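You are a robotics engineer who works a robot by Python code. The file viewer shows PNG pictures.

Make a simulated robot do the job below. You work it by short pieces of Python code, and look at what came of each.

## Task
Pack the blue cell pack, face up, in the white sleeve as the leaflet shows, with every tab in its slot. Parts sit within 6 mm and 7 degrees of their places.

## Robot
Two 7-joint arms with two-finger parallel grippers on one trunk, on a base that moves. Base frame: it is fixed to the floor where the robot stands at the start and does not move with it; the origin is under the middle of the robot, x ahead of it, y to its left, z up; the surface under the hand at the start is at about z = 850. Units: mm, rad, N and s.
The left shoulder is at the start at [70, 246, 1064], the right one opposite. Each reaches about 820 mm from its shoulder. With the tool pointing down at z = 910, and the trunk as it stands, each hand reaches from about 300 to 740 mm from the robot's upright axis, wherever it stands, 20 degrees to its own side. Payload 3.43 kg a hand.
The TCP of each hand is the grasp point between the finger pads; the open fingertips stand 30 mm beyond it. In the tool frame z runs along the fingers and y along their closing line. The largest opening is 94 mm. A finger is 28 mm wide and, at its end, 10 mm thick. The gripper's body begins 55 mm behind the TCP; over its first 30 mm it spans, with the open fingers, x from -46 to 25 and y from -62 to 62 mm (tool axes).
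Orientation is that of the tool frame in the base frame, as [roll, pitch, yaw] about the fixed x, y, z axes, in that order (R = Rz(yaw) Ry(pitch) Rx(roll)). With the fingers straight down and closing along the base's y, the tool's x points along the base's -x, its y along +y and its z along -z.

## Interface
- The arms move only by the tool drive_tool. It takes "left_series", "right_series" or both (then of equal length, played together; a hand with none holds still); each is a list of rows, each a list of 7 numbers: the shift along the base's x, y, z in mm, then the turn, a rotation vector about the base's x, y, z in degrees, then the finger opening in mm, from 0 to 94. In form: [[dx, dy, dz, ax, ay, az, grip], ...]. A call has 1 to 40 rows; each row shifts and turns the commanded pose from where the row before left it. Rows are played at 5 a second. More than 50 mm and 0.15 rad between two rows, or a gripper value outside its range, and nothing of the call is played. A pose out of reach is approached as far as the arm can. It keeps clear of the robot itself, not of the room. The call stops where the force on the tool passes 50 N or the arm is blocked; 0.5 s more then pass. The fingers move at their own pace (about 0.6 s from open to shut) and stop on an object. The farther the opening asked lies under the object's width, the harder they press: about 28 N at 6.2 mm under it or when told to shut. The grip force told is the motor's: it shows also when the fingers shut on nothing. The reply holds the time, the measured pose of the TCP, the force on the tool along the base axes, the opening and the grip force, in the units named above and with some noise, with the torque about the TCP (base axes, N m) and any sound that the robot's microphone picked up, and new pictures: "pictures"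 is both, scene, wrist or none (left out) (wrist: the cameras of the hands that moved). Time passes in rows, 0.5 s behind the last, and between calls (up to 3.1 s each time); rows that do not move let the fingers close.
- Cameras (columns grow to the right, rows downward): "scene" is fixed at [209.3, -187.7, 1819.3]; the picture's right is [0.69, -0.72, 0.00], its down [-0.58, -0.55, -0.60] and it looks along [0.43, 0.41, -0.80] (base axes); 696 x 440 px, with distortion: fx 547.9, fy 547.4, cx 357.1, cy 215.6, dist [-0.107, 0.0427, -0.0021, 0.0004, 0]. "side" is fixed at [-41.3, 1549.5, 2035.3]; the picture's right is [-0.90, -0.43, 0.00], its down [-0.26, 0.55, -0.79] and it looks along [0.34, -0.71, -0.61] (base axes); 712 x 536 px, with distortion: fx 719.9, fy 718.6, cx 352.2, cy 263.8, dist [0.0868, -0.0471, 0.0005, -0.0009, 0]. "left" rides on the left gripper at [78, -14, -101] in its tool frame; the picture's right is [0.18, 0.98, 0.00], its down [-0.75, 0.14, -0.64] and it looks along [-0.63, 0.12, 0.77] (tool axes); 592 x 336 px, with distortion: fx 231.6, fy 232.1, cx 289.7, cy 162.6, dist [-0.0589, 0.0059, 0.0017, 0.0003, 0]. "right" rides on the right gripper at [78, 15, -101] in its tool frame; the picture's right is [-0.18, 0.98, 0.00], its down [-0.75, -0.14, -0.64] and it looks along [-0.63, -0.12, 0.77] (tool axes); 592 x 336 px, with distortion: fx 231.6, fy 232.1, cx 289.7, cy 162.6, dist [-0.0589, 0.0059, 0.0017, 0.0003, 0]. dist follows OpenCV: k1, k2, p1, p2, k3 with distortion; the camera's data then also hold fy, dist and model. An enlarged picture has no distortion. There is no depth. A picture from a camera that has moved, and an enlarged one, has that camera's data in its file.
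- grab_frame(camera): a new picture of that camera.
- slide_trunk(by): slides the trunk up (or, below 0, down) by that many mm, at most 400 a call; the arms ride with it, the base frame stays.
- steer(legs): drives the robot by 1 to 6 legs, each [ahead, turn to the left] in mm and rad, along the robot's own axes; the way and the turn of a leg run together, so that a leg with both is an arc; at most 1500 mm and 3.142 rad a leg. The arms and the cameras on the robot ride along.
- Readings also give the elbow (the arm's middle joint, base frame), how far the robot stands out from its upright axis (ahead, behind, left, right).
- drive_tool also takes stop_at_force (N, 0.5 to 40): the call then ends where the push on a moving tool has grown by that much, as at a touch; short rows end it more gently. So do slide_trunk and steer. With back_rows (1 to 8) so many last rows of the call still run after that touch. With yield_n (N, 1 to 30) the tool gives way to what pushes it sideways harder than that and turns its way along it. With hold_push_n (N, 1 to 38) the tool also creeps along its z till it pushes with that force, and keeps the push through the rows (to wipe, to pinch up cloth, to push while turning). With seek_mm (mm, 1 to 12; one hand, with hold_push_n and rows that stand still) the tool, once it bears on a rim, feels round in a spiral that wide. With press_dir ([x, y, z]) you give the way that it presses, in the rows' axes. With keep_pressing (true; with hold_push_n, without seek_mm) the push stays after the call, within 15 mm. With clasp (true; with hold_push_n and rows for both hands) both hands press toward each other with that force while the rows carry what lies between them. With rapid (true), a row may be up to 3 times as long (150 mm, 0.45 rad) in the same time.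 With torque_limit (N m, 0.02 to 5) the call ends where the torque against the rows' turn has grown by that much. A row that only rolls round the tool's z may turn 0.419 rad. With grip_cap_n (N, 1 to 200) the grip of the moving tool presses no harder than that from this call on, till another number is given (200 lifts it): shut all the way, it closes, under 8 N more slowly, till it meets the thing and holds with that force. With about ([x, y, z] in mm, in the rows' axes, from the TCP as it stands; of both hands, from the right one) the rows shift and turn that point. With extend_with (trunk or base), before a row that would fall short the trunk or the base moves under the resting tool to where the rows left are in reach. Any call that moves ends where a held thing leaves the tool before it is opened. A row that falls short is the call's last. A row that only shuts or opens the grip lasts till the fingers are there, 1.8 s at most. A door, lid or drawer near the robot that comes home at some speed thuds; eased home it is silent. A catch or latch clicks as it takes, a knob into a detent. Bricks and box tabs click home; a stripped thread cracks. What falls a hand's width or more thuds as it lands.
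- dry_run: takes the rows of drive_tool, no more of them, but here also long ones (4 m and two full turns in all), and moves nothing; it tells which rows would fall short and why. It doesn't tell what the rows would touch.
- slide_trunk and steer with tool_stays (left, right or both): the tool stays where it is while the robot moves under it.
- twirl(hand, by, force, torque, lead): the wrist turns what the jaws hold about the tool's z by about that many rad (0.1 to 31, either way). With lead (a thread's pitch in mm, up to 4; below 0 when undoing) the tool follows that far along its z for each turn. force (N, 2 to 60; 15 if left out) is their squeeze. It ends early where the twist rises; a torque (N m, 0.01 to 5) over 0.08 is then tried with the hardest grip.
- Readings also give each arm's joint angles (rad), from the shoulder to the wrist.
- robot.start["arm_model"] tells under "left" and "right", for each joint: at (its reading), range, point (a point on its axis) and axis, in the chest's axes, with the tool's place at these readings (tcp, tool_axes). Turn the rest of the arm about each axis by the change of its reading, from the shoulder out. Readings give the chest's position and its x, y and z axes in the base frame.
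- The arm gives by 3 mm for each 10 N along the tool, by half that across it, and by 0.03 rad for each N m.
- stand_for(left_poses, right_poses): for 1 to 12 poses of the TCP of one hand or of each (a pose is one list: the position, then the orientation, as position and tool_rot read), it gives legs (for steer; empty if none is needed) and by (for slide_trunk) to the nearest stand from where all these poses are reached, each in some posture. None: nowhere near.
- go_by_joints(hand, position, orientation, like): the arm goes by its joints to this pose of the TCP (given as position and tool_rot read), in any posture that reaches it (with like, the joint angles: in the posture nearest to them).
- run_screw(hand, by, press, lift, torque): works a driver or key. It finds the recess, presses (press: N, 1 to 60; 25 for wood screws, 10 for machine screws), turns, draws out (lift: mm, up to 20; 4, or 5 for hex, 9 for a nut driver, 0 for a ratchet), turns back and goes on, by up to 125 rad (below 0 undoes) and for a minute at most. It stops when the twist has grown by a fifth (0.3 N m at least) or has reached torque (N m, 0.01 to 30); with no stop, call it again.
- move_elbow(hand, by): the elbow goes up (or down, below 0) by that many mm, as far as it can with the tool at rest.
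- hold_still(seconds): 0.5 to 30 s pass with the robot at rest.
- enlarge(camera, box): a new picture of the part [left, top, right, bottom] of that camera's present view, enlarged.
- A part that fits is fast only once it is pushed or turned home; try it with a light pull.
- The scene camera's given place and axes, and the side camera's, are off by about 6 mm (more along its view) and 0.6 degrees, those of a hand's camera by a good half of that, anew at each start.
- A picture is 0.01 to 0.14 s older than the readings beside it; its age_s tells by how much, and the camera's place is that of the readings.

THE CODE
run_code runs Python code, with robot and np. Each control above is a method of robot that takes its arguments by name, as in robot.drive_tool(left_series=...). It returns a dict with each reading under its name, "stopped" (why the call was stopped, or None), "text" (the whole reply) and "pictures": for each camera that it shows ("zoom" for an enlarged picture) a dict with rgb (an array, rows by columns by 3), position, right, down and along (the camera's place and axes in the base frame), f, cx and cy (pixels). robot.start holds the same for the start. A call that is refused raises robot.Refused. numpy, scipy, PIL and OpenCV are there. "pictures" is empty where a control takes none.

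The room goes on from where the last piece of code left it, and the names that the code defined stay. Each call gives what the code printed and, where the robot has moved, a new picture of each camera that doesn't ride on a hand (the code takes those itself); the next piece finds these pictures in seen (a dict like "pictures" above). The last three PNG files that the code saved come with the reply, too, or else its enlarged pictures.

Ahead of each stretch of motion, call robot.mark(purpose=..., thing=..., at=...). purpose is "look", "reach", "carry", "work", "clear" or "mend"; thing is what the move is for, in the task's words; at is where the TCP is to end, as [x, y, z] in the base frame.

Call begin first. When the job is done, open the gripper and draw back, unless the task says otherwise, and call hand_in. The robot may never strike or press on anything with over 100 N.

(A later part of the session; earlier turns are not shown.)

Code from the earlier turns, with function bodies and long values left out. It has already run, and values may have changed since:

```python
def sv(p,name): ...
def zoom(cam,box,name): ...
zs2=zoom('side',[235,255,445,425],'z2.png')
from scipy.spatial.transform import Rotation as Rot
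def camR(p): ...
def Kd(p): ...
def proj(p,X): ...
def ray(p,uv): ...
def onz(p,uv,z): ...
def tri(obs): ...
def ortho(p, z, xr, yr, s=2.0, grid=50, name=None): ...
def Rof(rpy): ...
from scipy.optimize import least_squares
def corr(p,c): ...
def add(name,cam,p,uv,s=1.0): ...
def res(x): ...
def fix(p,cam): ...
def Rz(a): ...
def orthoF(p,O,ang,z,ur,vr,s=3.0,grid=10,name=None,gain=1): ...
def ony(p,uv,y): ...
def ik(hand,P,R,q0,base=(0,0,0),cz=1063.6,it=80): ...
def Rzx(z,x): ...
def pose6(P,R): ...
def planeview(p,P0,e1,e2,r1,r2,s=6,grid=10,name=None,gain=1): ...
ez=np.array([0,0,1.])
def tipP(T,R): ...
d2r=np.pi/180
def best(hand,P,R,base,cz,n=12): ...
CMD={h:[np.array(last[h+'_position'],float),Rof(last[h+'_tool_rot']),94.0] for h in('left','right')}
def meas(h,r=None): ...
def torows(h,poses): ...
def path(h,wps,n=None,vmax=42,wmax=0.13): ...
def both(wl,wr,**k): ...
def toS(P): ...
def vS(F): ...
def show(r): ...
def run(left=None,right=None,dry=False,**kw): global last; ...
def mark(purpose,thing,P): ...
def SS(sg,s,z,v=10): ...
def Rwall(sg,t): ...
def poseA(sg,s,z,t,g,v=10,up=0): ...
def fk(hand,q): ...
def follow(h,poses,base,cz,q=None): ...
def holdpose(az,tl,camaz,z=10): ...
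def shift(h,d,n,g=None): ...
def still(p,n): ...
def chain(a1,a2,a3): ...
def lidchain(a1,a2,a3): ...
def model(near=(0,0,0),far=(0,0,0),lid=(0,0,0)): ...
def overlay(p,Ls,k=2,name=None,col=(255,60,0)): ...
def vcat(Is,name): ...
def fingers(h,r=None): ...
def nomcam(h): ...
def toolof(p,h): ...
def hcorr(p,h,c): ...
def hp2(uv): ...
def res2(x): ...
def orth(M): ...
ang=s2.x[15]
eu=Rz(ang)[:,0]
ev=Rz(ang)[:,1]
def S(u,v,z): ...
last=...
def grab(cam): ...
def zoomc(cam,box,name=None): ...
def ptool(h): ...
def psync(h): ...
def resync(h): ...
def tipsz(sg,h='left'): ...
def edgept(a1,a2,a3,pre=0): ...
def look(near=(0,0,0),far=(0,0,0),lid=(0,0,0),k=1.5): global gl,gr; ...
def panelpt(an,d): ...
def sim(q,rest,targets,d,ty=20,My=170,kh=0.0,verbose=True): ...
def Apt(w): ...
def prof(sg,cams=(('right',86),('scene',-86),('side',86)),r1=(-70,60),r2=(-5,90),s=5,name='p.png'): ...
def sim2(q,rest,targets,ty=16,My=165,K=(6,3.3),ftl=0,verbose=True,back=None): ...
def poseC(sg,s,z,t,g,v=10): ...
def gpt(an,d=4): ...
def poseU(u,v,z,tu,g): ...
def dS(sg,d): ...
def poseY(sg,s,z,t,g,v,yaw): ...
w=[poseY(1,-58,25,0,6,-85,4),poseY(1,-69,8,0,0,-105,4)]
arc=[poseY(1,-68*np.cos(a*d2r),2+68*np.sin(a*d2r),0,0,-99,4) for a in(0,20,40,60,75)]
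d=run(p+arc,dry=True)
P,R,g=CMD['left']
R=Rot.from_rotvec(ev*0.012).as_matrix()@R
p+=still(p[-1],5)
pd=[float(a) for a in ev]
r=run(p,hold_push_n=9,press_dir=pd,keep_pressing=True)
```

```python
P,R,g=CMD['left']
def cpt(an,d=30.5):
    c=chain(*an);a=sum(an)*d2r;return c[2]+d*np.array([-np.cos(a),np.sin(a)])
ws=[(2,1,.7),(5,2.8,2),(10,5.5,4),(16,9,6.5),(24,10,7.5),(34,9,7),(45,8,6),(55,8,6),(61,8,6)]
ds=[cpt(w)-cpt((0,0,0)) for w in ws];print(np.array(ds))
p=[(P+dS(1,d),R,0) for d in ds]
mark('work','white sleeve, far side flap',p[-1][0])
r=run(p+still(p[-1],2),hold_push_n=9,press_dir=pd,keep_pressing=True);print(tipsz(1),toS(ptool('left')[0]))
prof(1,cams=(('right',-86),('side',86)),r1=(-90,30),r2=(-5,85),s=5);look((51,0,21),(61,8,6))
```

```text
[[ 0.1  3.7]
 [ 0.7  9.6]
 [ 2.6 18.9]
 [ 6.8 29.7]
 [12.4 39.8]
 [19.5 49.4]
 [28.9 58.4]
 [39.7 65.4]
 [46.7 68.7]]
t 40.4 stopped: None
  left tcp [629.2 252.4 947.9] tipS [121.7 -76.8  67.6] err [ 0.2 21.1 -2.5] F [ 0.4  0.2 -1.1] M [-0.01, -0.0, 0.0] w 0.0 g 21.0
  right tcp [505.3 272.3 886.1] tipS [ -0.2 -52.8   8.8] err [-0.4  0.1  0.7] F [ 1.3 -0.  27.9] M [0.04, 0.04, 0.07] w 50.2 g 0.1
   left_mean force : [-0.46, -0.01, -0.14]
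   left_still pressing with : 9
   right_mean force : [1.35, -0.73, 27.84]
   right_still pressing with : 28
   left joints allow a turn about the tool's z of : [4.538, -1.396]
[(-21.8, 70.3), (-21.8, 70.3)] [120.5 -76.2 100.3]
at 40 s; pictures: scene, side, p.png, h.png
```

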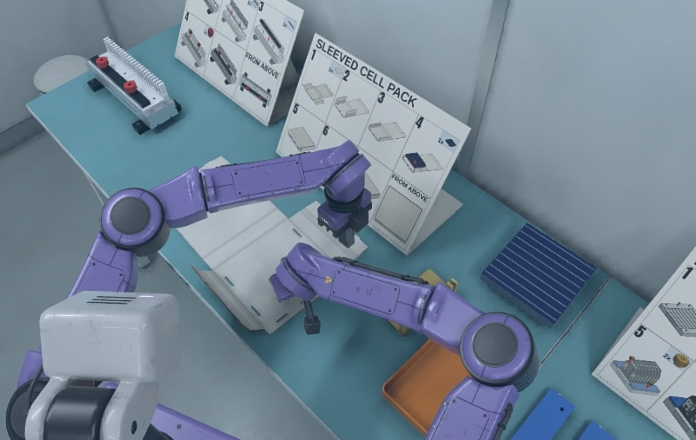

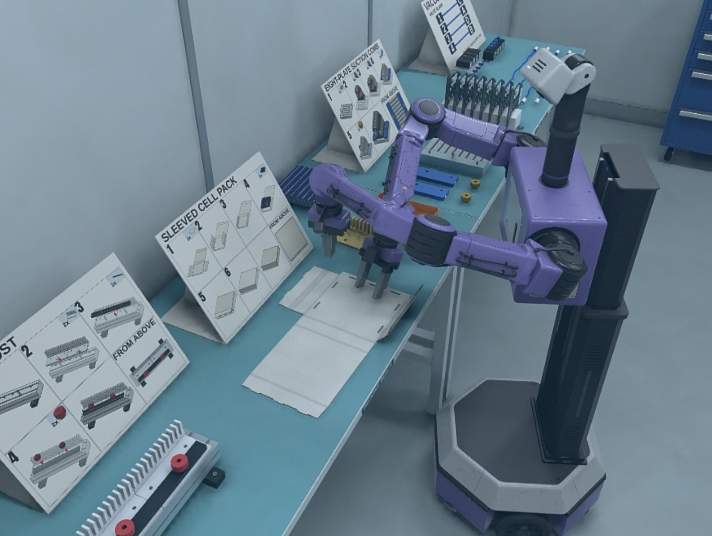

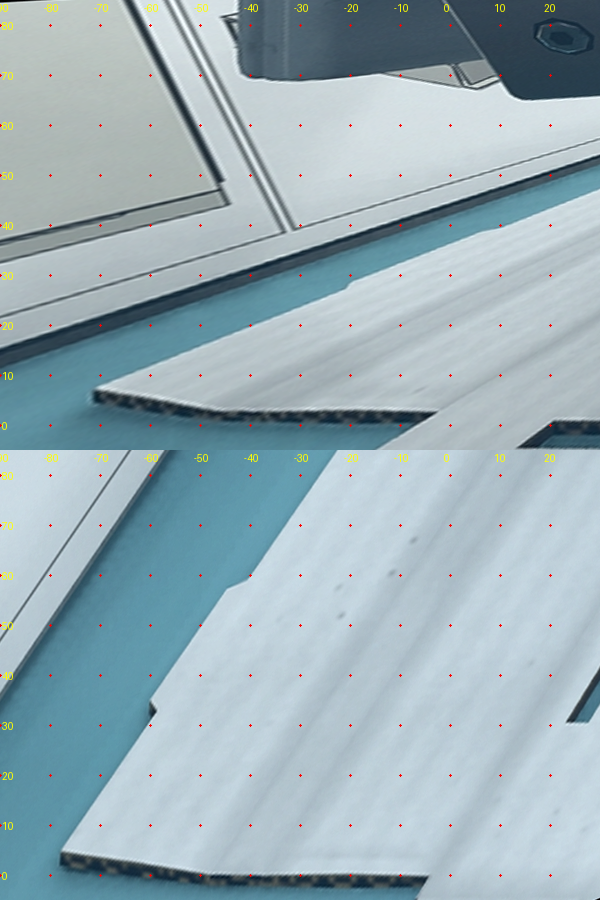

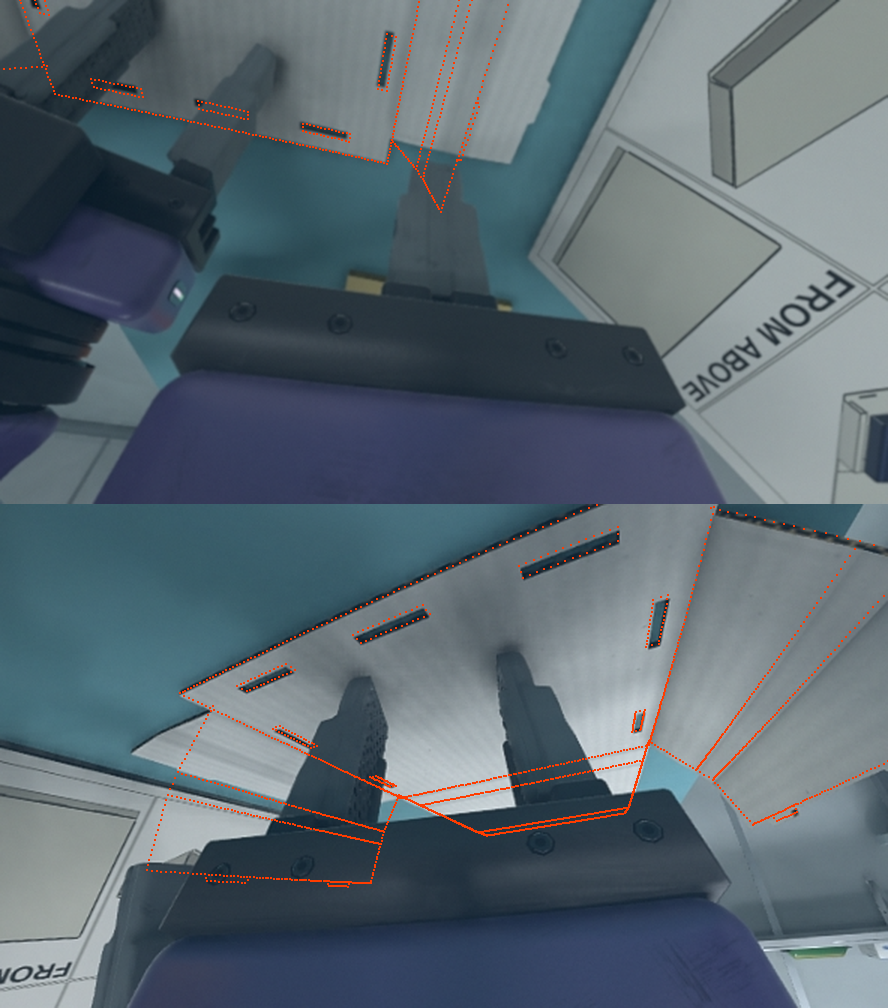

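```python
from scipy import ndimage
SLOTS=[(-88.6,45,0),(-88.6,-45,0),(88.6,45,0),(88.6,-45,0),(-60,-91.5,1),(0,-91.5,1),(60,-91.5,1)]
def findslots(p,z=3.4,win=9):
    out=[]
    for u,v,o in SLOTS:
        a,b=((14+win,2.4+win) if o else (2.4+win,14+win))
        im=orthoF(p,S(0,0,0),ang,z,(u-a,u+a),(v-b,v+b),4,0).astype(float)[...,0]
        if (im==0).mean()>0.02: continue
        bg=np.percentile(im,75);lab,n=ndimage.label(im<0.62*bg)
        for i in range(1,n+1):
            rr,cc=np.nonzero(lab==i);hu,hv=(np.ptp(rr)+1)/4,(np.ptp(cc)+1)/4
            L,Wd=(hu,hv) if o else (hv,hu)
            if 24<L<33 and 2.5<Wd<8.5: out.append(((u,v),(u+a-rr.mean()/4,v+b-cc.mean()/4)))
    return out
def fitpose(m):
    A=np.array([a for a,b in m]);B=np.array([b for a,b in m])
    s=least_squares(lambda x:(A@Rz(x[2])[:2,:2].T+x[:2]-B).ravel(),[0,0,0.]);return s.x
for h in('left','right'):
    m=findslots(grab(h));print(h,[(a,np.round(np.subtract(b,a),1).tolist()) for a,b in m]);x=fitpose(m);print(x[:2],np.degrees(x[2]))
for pp in (fix(zs2,'side'),zoomc('side',[235,255,445,425])):
    m=findslots(pp);x=fitpose(m);print('side',len(m),x[:2],np.degrees(x[2]))
psync('left');psync('right')
Rh=CMD['right'][1]
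def Rtip(u,v,z,g=0,R=None):
    R=Rh if R is None else R
    return (tipP(S(u,v,z),R),R,g)
pr=[Rtip(*a) for a in[(0,-53,13,50),(-10,-51,24,36),(-35,-46,35,16),(-65,-38,41,0),(-90,-31,42,0),(-104,-28,38,0),(-111,-28,31,0),(-116,-28,23,0),(-118.5,-28,16,0),(-119,-28,11,0)]]
pl=path('left',[poseA(1,-80,30,3,94,-25),poseA(1,-84,5,5,94,-12)],vmax=25)
run(pl,dry=True);run(right=pr,dry=True)
```

```text
left [((88.6, -45), [-1.4, 2.0]), ((60, -91.5), [-2.5, 1.4])]
[-1.3  2.5] -0.5781827409345399
right [((-88.6, 45), [-0.4, 1.6]), ((-88.6, -45), [-0.4, 1.0]), ((0, -91.5), [0.3, 0.6]), ((60, -91.5), [0.7, 0.6])]
[0.  0.9] -0.005017387034126458
side 7 [2.2 1.5] -0.30549531685593806
side 5 [1.8 1.8] -0.12906650447003476
every row is in reach
every row is in reach
at 40 s; pictures: scene, side, 182_zoom.png
```

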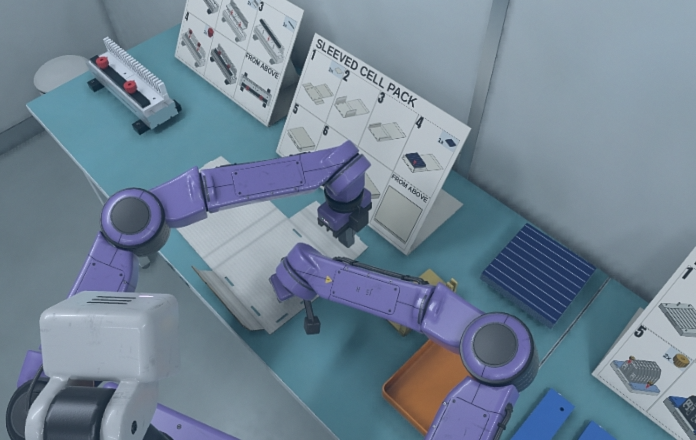

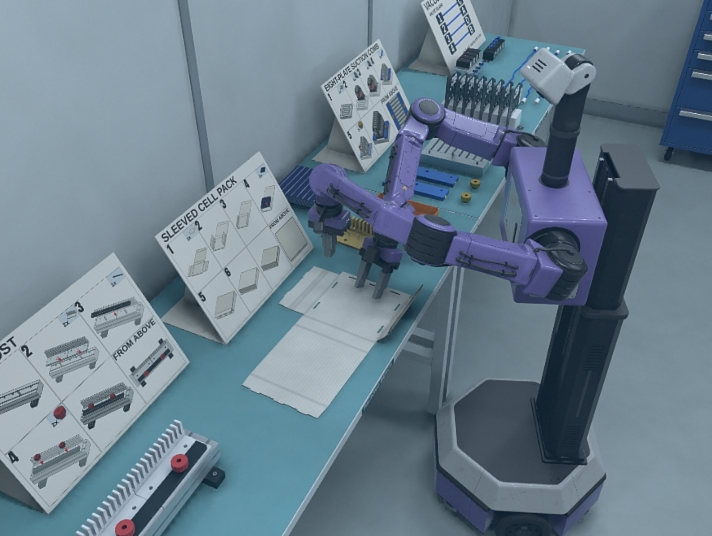

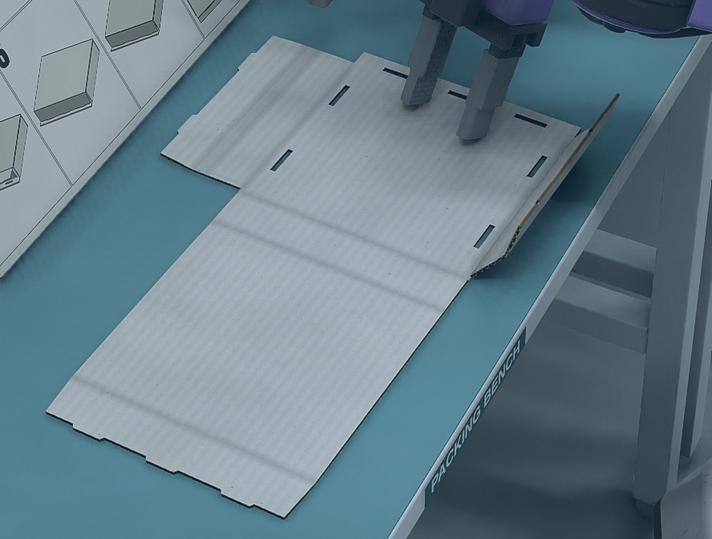

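```python
pl=path('left',[poseA(1,-72,45,3,80,-35),poseA(1,-83,16,5,94,-12)],n=8)
pr=[Rtip(*a) for a in[(0,-53,15,50),(-2,-53,24,46),(-12,-51,32,34),(-32,-46,39,18),(-56,-40,43,4),(-76,-34,44,0),(-90,-30,44,0),(-96,-28,43,0)]]
mark('mend','white sleeve, far side flap',pl[-1][0])
r=run(pl,pr);print(tipsz(1));psync('right');psync('left')
print(toS(CMD['right'][0]+30*Rh[:,2]))
pr=[Rtip(*a) for a in[(-103,-28,39,0),(-109,-28,33,0),(-114,-28,26,0),(-117,-28,19,0),(-118.5,-28,14,0)]]
mark('mend','white sleeve, near side flap',pr[-1][0])
r=run(right=pr+still(pr[-1],2));look((15,0,21))
zoomc('side',[235,230,445,425],'z1.png')
```

```text
t 43.2 stopped: None
  left tcp [651.5 315.6 897.2] tipS [137.3 -12.4  17. ] err [ 1.4 -0.2 -3.1] F [0.1 0.  0. ] M [0.01, -0.01, 0.0] w 91.9 g 0.2
  right tcp [411.3 303.8 907.4] tipS [-96.2 -28.3  30. ] err [ -0.2  -0.2 -13. ] F [ 0.4 -0.7 -0.3] M [0.01, 0.02, -0.01] w 0.0 g 21.6
   left joints allow a turn about the tool's z of : [4.189, -1.745]
   right joints allow a turn about the tool's z of : [6.283, -0.524]
[(-83.4, 17.8), (8.3, 23.8)]
[-95.6 -28.6  31.8]
t 44.7 stopped: None
  left tcp [651.5 315.7 897.1] tipS [137.3 -12.3  16.9] err [ 0.7 -0.1 -3.9] F [0.2 0.6 0.4] M [0.0, 0.0, -0.01] w 91.9 g 0.1
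  right tcp [389.4 306.3 890. ] tipS [-118.3  -27.3   12.6] err [ 0.3  0.7 -1.4] F [-0.9  0.9  1.8] M [0.07, -0.02, 0.03] w 0.0 g 22.0
   left_mean force : [-0.06, -0.51, 0.04]
   right_mean force : [-0.49, 1.06, 1.41]
   right joints allow a turn about the tool's z of : [6.283, -0.698]
at 45 s; pictures: scene, side, h.png, z1.png
```

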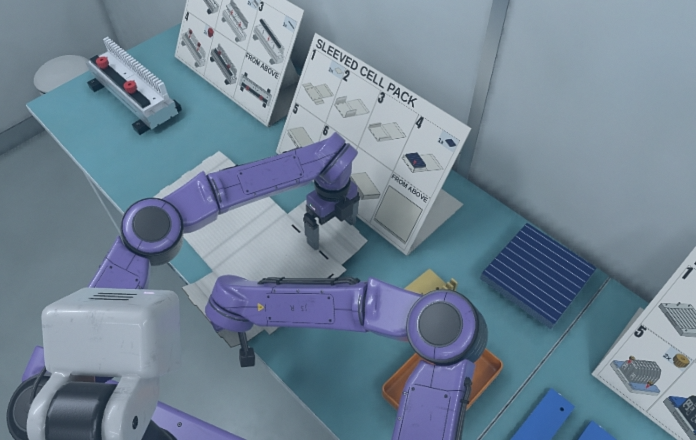

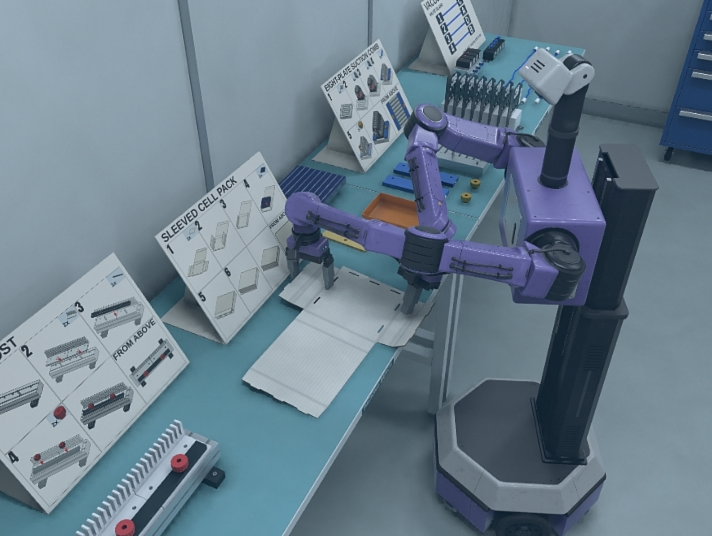

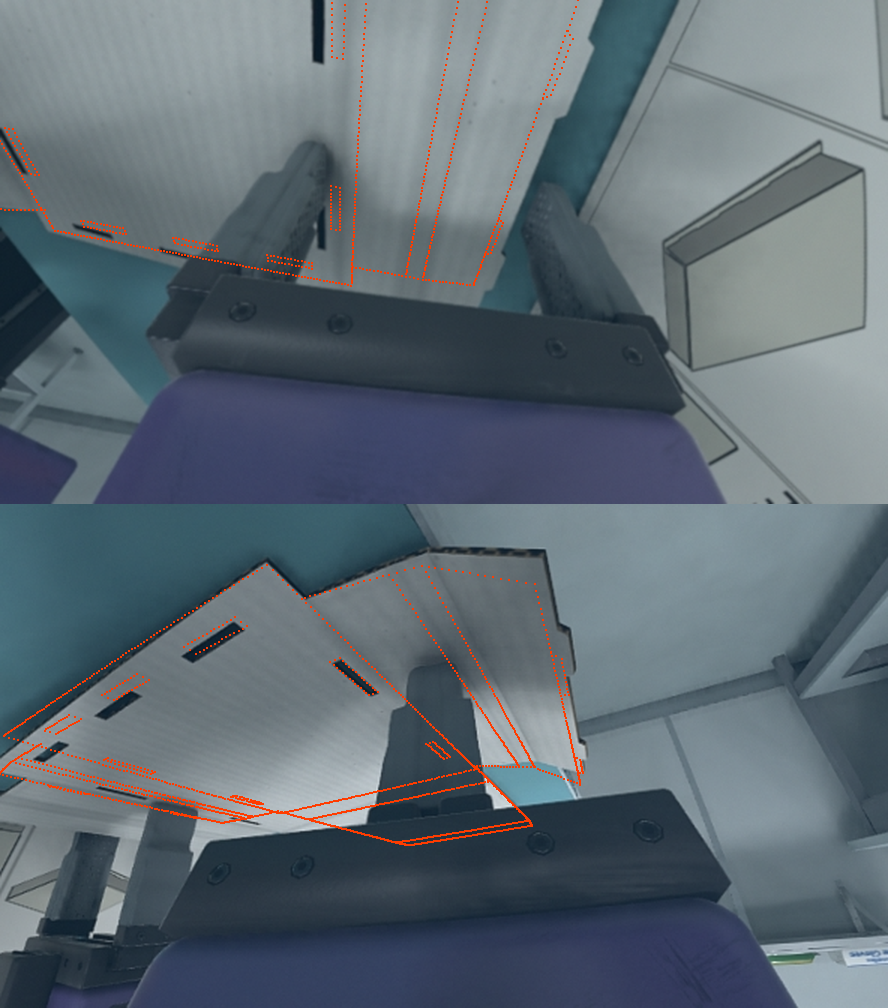

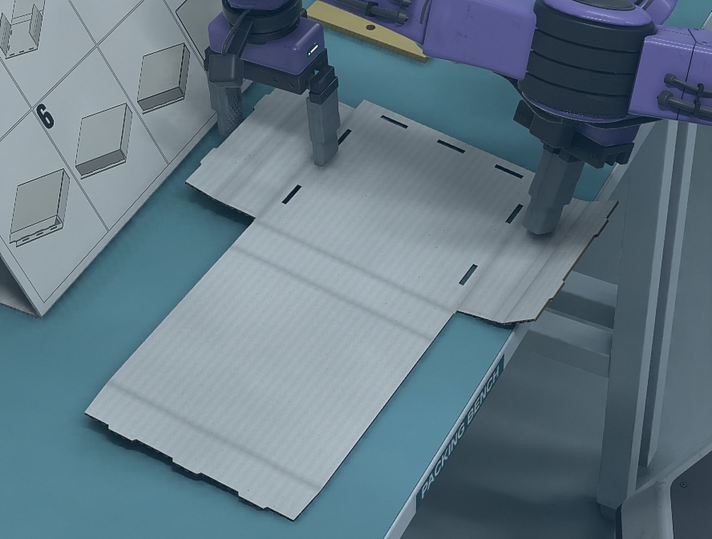

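```python
mark('work','white sleeve, near side flap',CMD['right'][0]+[0,0,-4])
p=shift('right',[0,0,-2],1);p+=still(p[-1],3)
r=run(right=p,hold_push_n=26,press_dir=[0,0,-1],keep_pressing=True);print(tipsz(1))
def tiltmodel(beta,far=(0,0,0),near=(0,0,21),du=0):
    Rb=Rot.from_rotvec(-ev*beta*d2r).as_matrix();c=S(-99,0,1.5)
    m=model(None,far);return [[Rb@(np.array(x)-c)+c+eu*du for x in L] for L in m]
def lookm(m,k=1.5):
    global gl,gr
    gl,gr=grab('left'),grab('right');vcat([overlay(gl,m,k),overlay(gr,m,k)],'h.png')
lookm(tiltmodel(5.7),2)
zoomc('right',[0,170,150,270],'z1.png')
```

```text
t 45.9 stopped: None
  left tcp [650.5 315.4 898.7] tipS [136.3 -12.6  18.5] err [-0.3 -0.4 -2.3] F [-0.1 -0.7  0.1] M [0.0, -0.02, 0.01] w 91.9 g 0.1
  right tcp [387.5 304.5 884.4] tipS [-119.9  -28.9    7.1] err [-1.5 -1.2 -5. ] F [-0.3  2.7 24.9] M [0.06, -0.04, -0.08] w 0.0 g 21.8
   left_mean force : [0.17, -0.07, 0.23]
   right_mean force : [-0.21, 1.6, 17.96]
   right_still pressing with : 26
   right joints allow a turn about the tool's z of : [6.283, -0.698]
[(-81.9, 17.8), (9.8, 23.8)]
at 46 s; pictures: scene, side, h.png, z1.png
```

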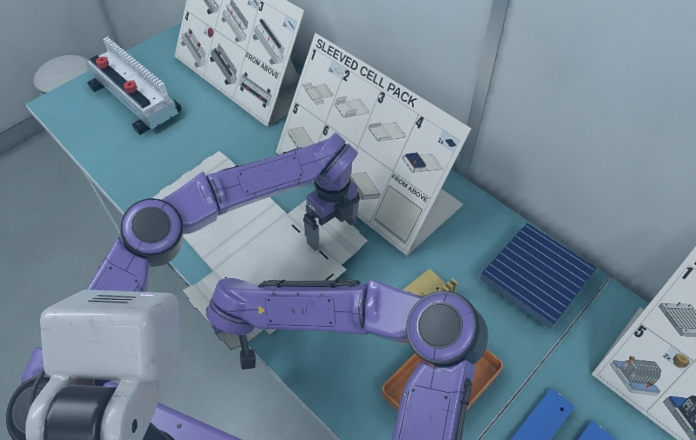

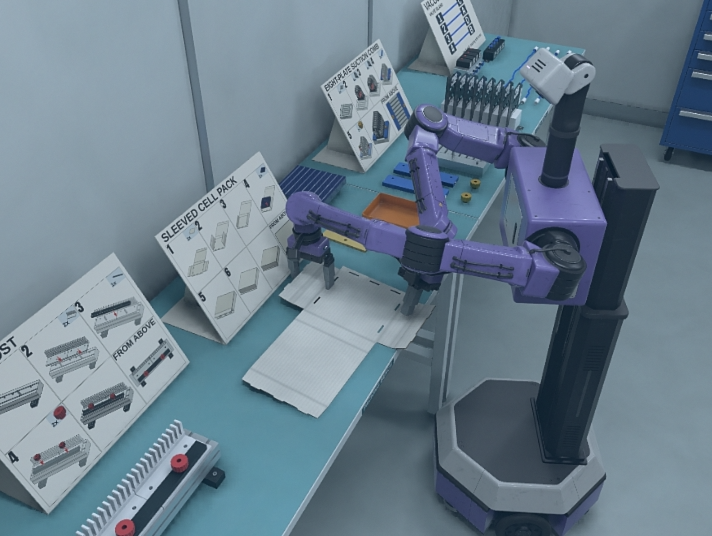

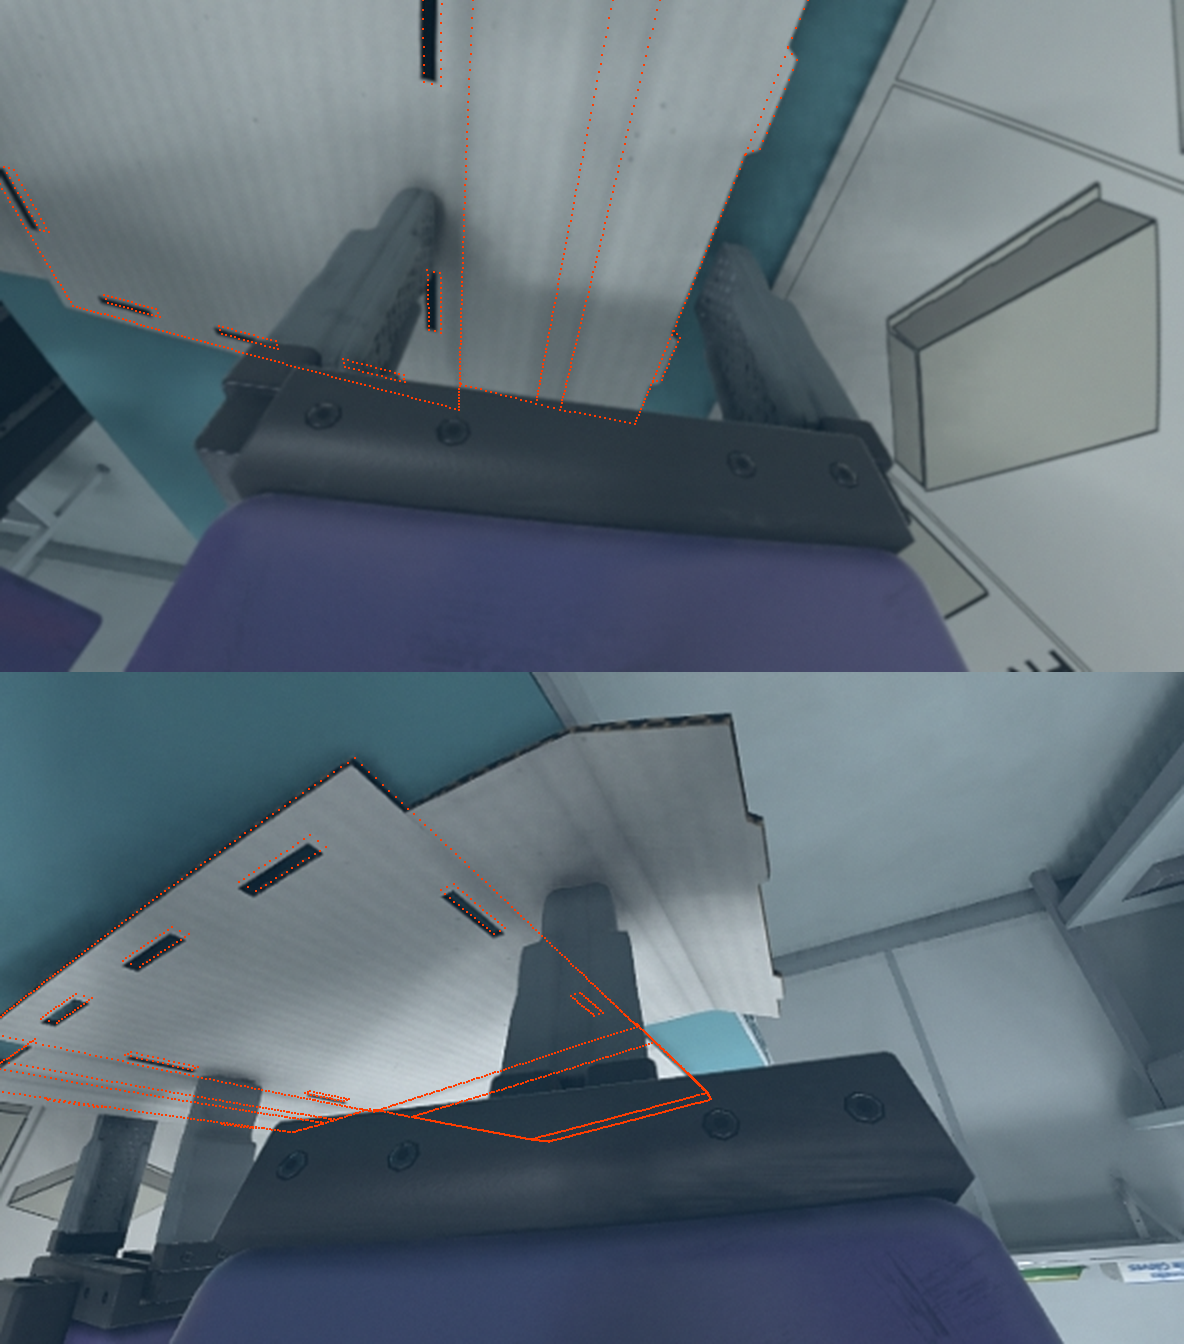

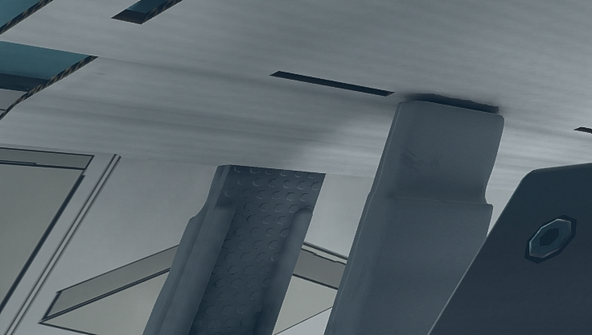

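```python
psync('left');P,R,g=CMD['left']
p=[(P-eu*d,R,g) for d in(2,4,5.5,6.7,7.7,8.7,9.7,10.7,11.7)]
mark('reach','white sleeve, far side flap',p[4][0])
r=run(p,stop_at_force=2.5);ts=tipsz(1);print(ts)
if r['stopped']:
    s0_,z0_=ts[0];up=10.5;E0=np.array([s0_-0.7,z0_+up])
    off=CMD['left'][0]-poseA(1,*E0,5,92,-12,up)[0]
    def pA(E,t,up_=up):
        a=poseA(1,*E,t,92,-12,up_);return (a[0]+off,a[1],94)
    print(E0,off)
    p=[pA(E0+[1,0],3.5),pA(E0+[2.2,0],1),pA(E0+[4,-.3],0),pA((-68,27),0),pA((-65.5,26.5),0),pA((-63,27),0),pA((-59.5,30),0),pA((-55,34),-1),pA((-50,37),-3)]
    mark('work','white sleeve, far side flap',p[-1][0])
    r=run(p+still(p[-1],2),stop_at_force=28);print(tipsz(1))
    prof(1,cams=(('scene',-86),('side',86)),r1=(-90,30),r2=(-5,85),s=5);look(None,(0,25,52))
```

```text
t 48.2 stopped: stopped in row 9 (left hand): the force on the tool changed by as much as was asked; the commanded pose now lies on the row's line, as far along as the tool got
  left tcp [641.5 314.6 898.7] tipS [127.5 -13.9  18.5] err [ 4.   0.3 -2.3] F [ 1.4  0.6 -0.5] M [-0.03, -0.06, 0.04] w 92.5 g 1.0
  right tcp [387.6 304.6 884.4] tipS [-119.8  -29.     7.1] err [-1.2 -1.8 -2.2] F [-1.1  2.3 24.6] M [0.09, 0.01, -0.02] w 0.0 g 21.8
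   right_still pressing with : 26
   left joints allow a turn about the tool's z of : [4.189, -1.745]
   stopped in row 9 (left hand) : the force on the tool changed by as much as was asked; the commanded pose now lies on the row's line, as far along as the tool got
[(-72.7, 15.8), (19.7, 21.6)]
[-73.4  26.3] [-1.  -0.6 -1.1]
t 50.8 stopped: None
  left tcp [618.3 318.3 906.6] tipS [108.4 -11.9  26.4] err [4.8 0.9 3.3] F [7.  0.4 3.3] M [-0.02, -0.28, -0.01] w 93.3 g 3.3
  right tcp [387.6 304.5 884.4] tipS [-119.9  -29.1    7.1] err [-1.2 -1.9 -2.2] F [-0.8  2.7 25.9] M [0.07, -0.01, 0.02] w 0.0 g 22.0
   left_mean force : [6.76, -0.49, 4.3]
   right_mean force : [-0.64, 2.23, 25.87]
   right_still pressing with : 26
   left joints allow a turn about the tool's z of : [4.538, -1.571]
[(-54.0, 30.5), (39.0, 22.7)]
at 51 s; pictures: scene, side, p.png, h.png
```

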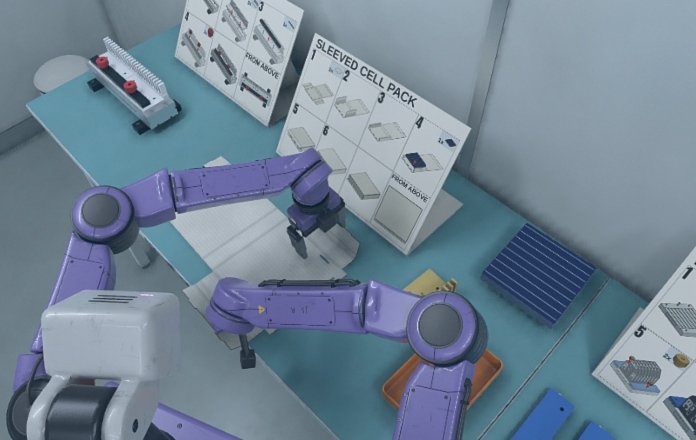

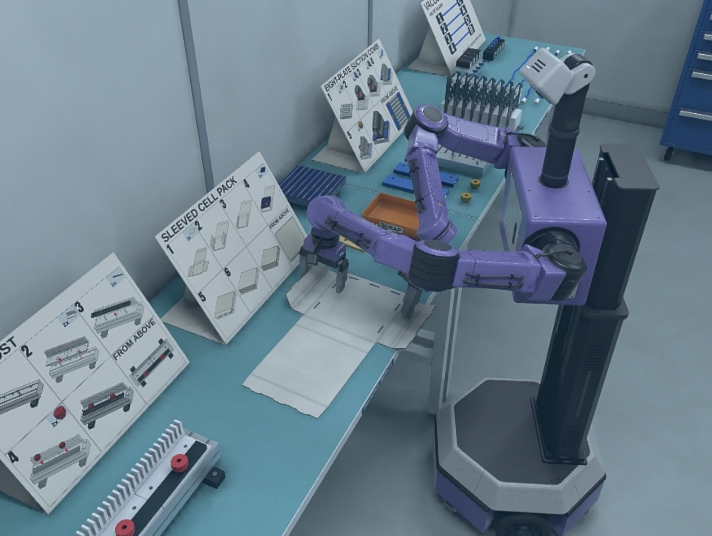

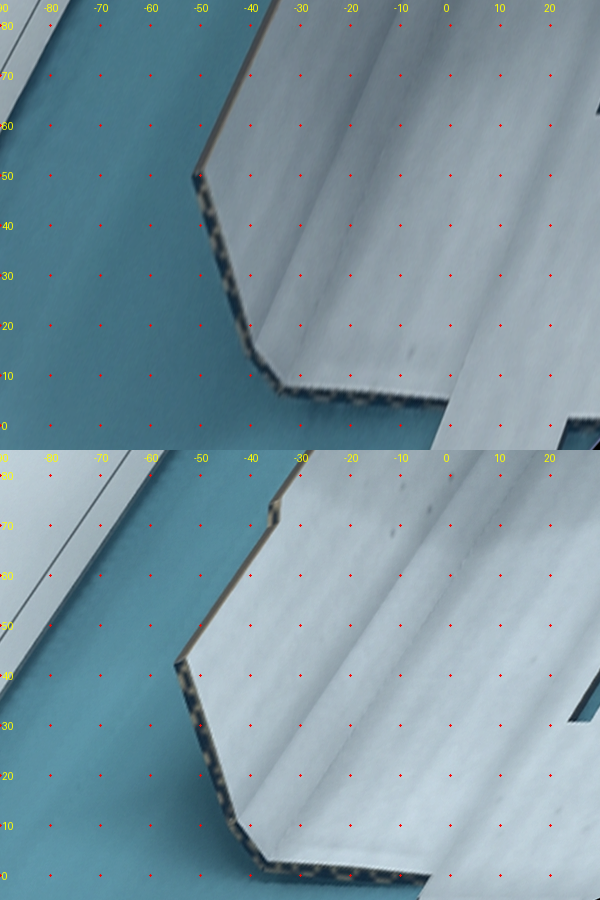

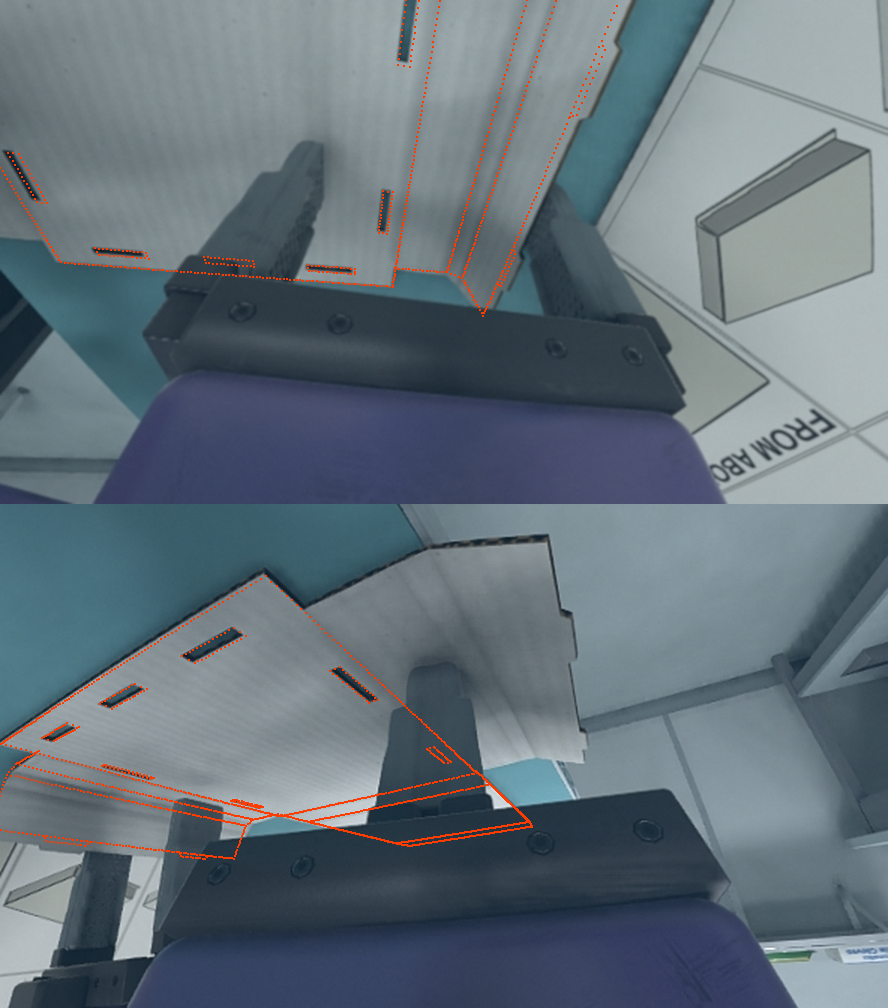

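```python
def delay_grip(p,g0,k=1):
    gs=[g0]*k+[a[2] for a in p]
    return [(a[0],a[1],gs[i]) for i,a in enumerate(p)]+[(p[-1][0],p[-1][1],gs[len(p)+i]) for i in range(k)]
psync('left');CMD['left'][0]=CMD['left'][0]+dS(1,(1.5,-1.5))
print(edgept(3,46,22,2))
p=[poseA(1,*edgept(*w,pre),t,g,-12,11) for w,pre,t,g in[((3,46,23),2,-7,86),((2,46,24),2.3,-12,76),((1,46,27),3,-17,66),((0,46,33),3.3,-21,58),((0,46,42),3,-24,50),((0,47,52),2.6,-26,44),((0,48,62),2.3,-28,44),((0,49,70),2,-29,44),((0,50,75),2,-30,44)]]
p=delay_grip(p,94)
mark('work','white sleeve, far side flap',p[-1][0])
r=run(p+still(p[-1],1));print(tipsz(1))
prof(1,cams=(('scene',-86),('side',86)),r1=(-90,30),r2=(-5,85),s=5);look(None,(0,50,75))
```

```text
[-50.8  40.2]
t 53.0 stopped: None
  left tcp [609.5 319.2 895. ] tipS [112.9 -11.5  19.2] err [4.6 0.5 3.9] F [8.2 1.9 9.3] M [-0.01, -0.25, 0.04] w 43.4 g 0.0
  right tcp [387.5 304.5 884.4] tipS [-119.9  -29.1    7.1] err [-1.3 -1.9 -2.2] F [-0.2  2.8 25.3] M [0.09, 0.01, 0.04] w 0.0 g 22.1
   left_mean force : [8.22, 0.71, 8.72]
   right_mean force : [-0.55, 2.75, 25.15]
   right_still pressing with : 26
   left joints allow a turn about the tool's z of : [5.061, -1.745]
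[(-29.9, 32.0), (6.9, 9.1)]
at 53 s; pictures: scene, side, p.png, h.png
```

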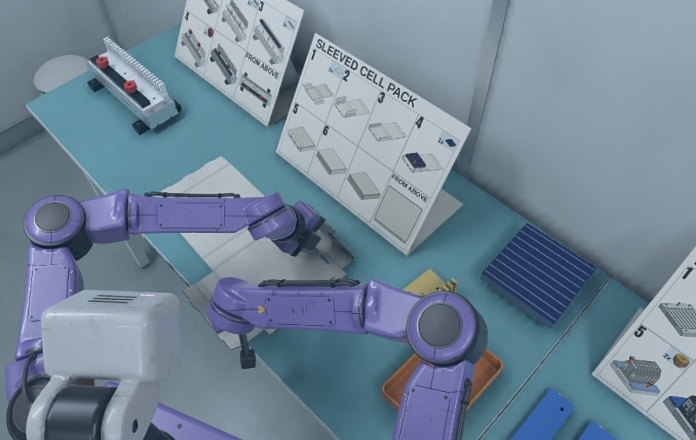

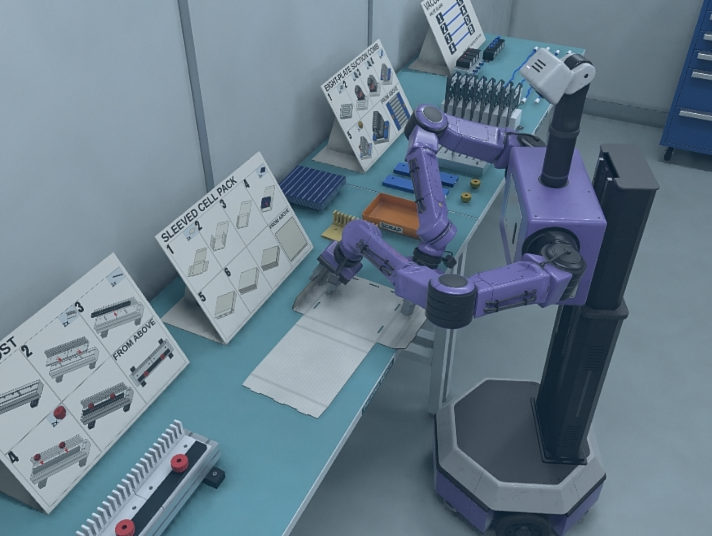

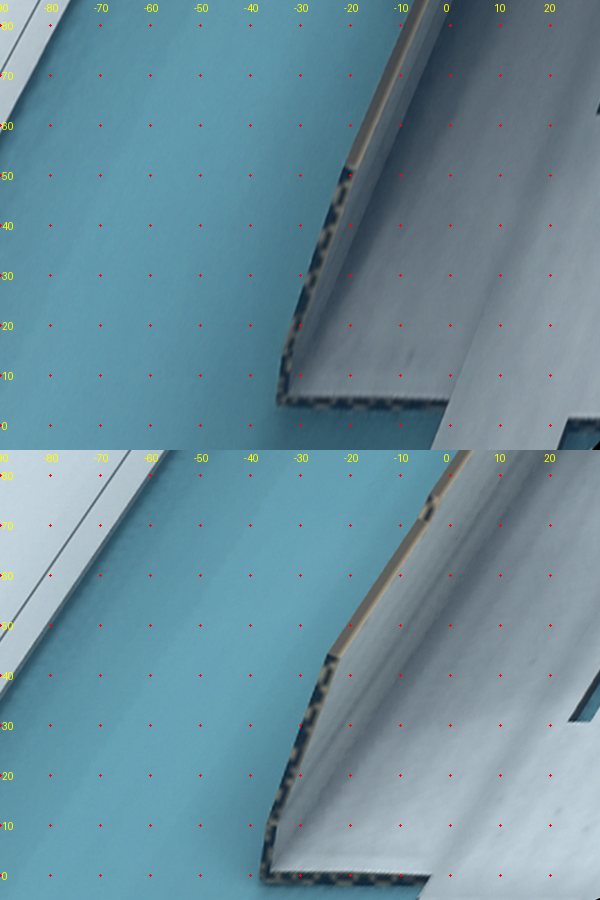

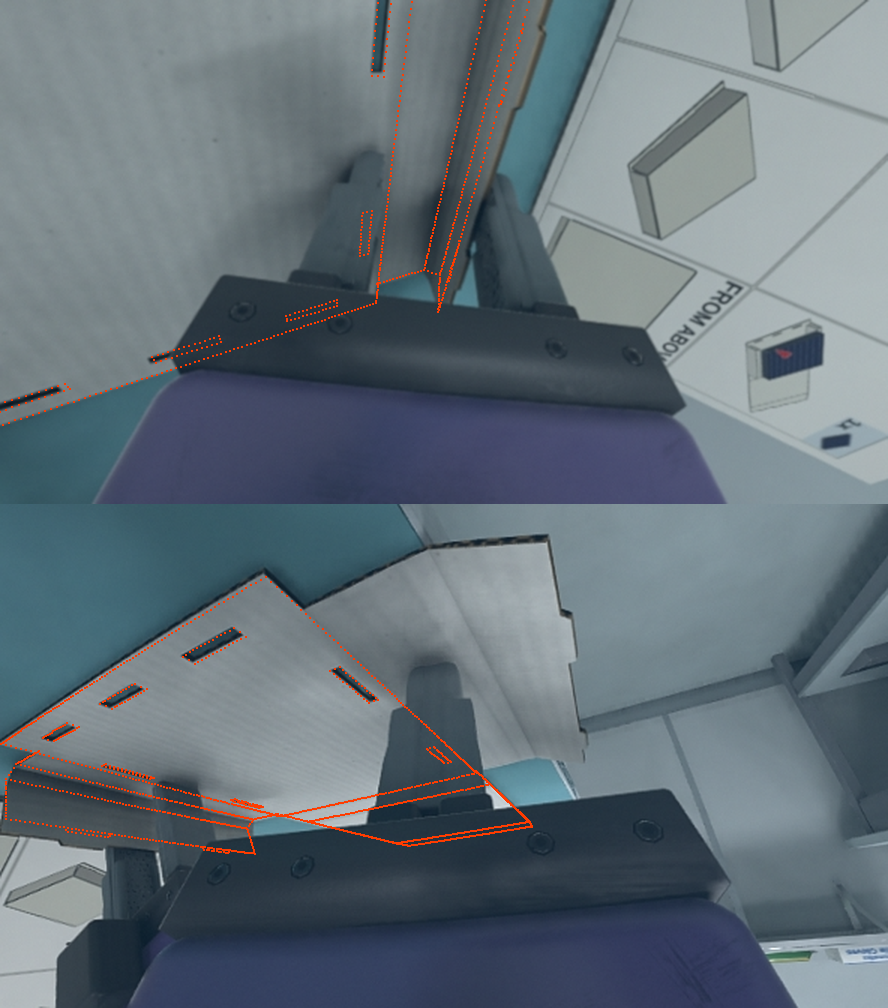

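```python
psync('left');CMD['left'][0]=CMD['left'][0]+dS(1,(2.5,-3))
oo=np.array([1.3,1.5])
p=[poseC(1,*(np.array(a[:2])+oo),-30,a[2],-12) for a in[(-15,21,38),(-20,20.5,29),(-25,19.5,18),(-28.5,18.7,9),(-29.7,18.3,3),(-29.7,18.3,0)]]
p+=[poseC(1,*(gpt((0,a2,a3),7)+oo+f*np.array([-2.5,-2])),t,0,-12) for a2,a3,t,f in[(88,34,-32,.3),(80,46,-36,.6),(72,57,-39,.9),(66,66,-42,1)]]
d=run(p,dry=True)
if 'every row' in d['text']:
    mark('work','white sleeve, far side flap',p[-1][0])
    r=run(p+still(p[-1],2));print(tipsz(1))
    prof(1,cams=(('scene',-86),('side',86)),r1=(-70,30),r2=(-5,65),s=6);look(None,(0,66,66))
```

```text
every row is in reach
t 56.1 stopped: None
  left tcp [623.4 318.4 889.5] tipS [131.4 -11.3  17.2] err [-2.3  0.7  0.9] F [-10.    0.7   9.8] M [-0.13, 0.19, 0.17] w 2.1 g 27.5
  right tcp [387.3 304.5 884.4] tipS [-119.9  -29.1    7.1] err [-1.5 -1.9 -2.2] F [ 4.   1.1 25.5] M [0.08, -0.16, 0.04] w 0.0 g 21.9
   left_mean force : [-9.44, 2.31, 9.61]
   right_mean force : [4.77, 0.67, 25.55]
   right_still pressing with : 26
   left joints allow a turn about the tool's z of : [6.283, -1.571]
[(-31.8, 18.7), (-30.3, 17.3)]
at 56 s; pictures: scene, side, p.png, h.png
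```

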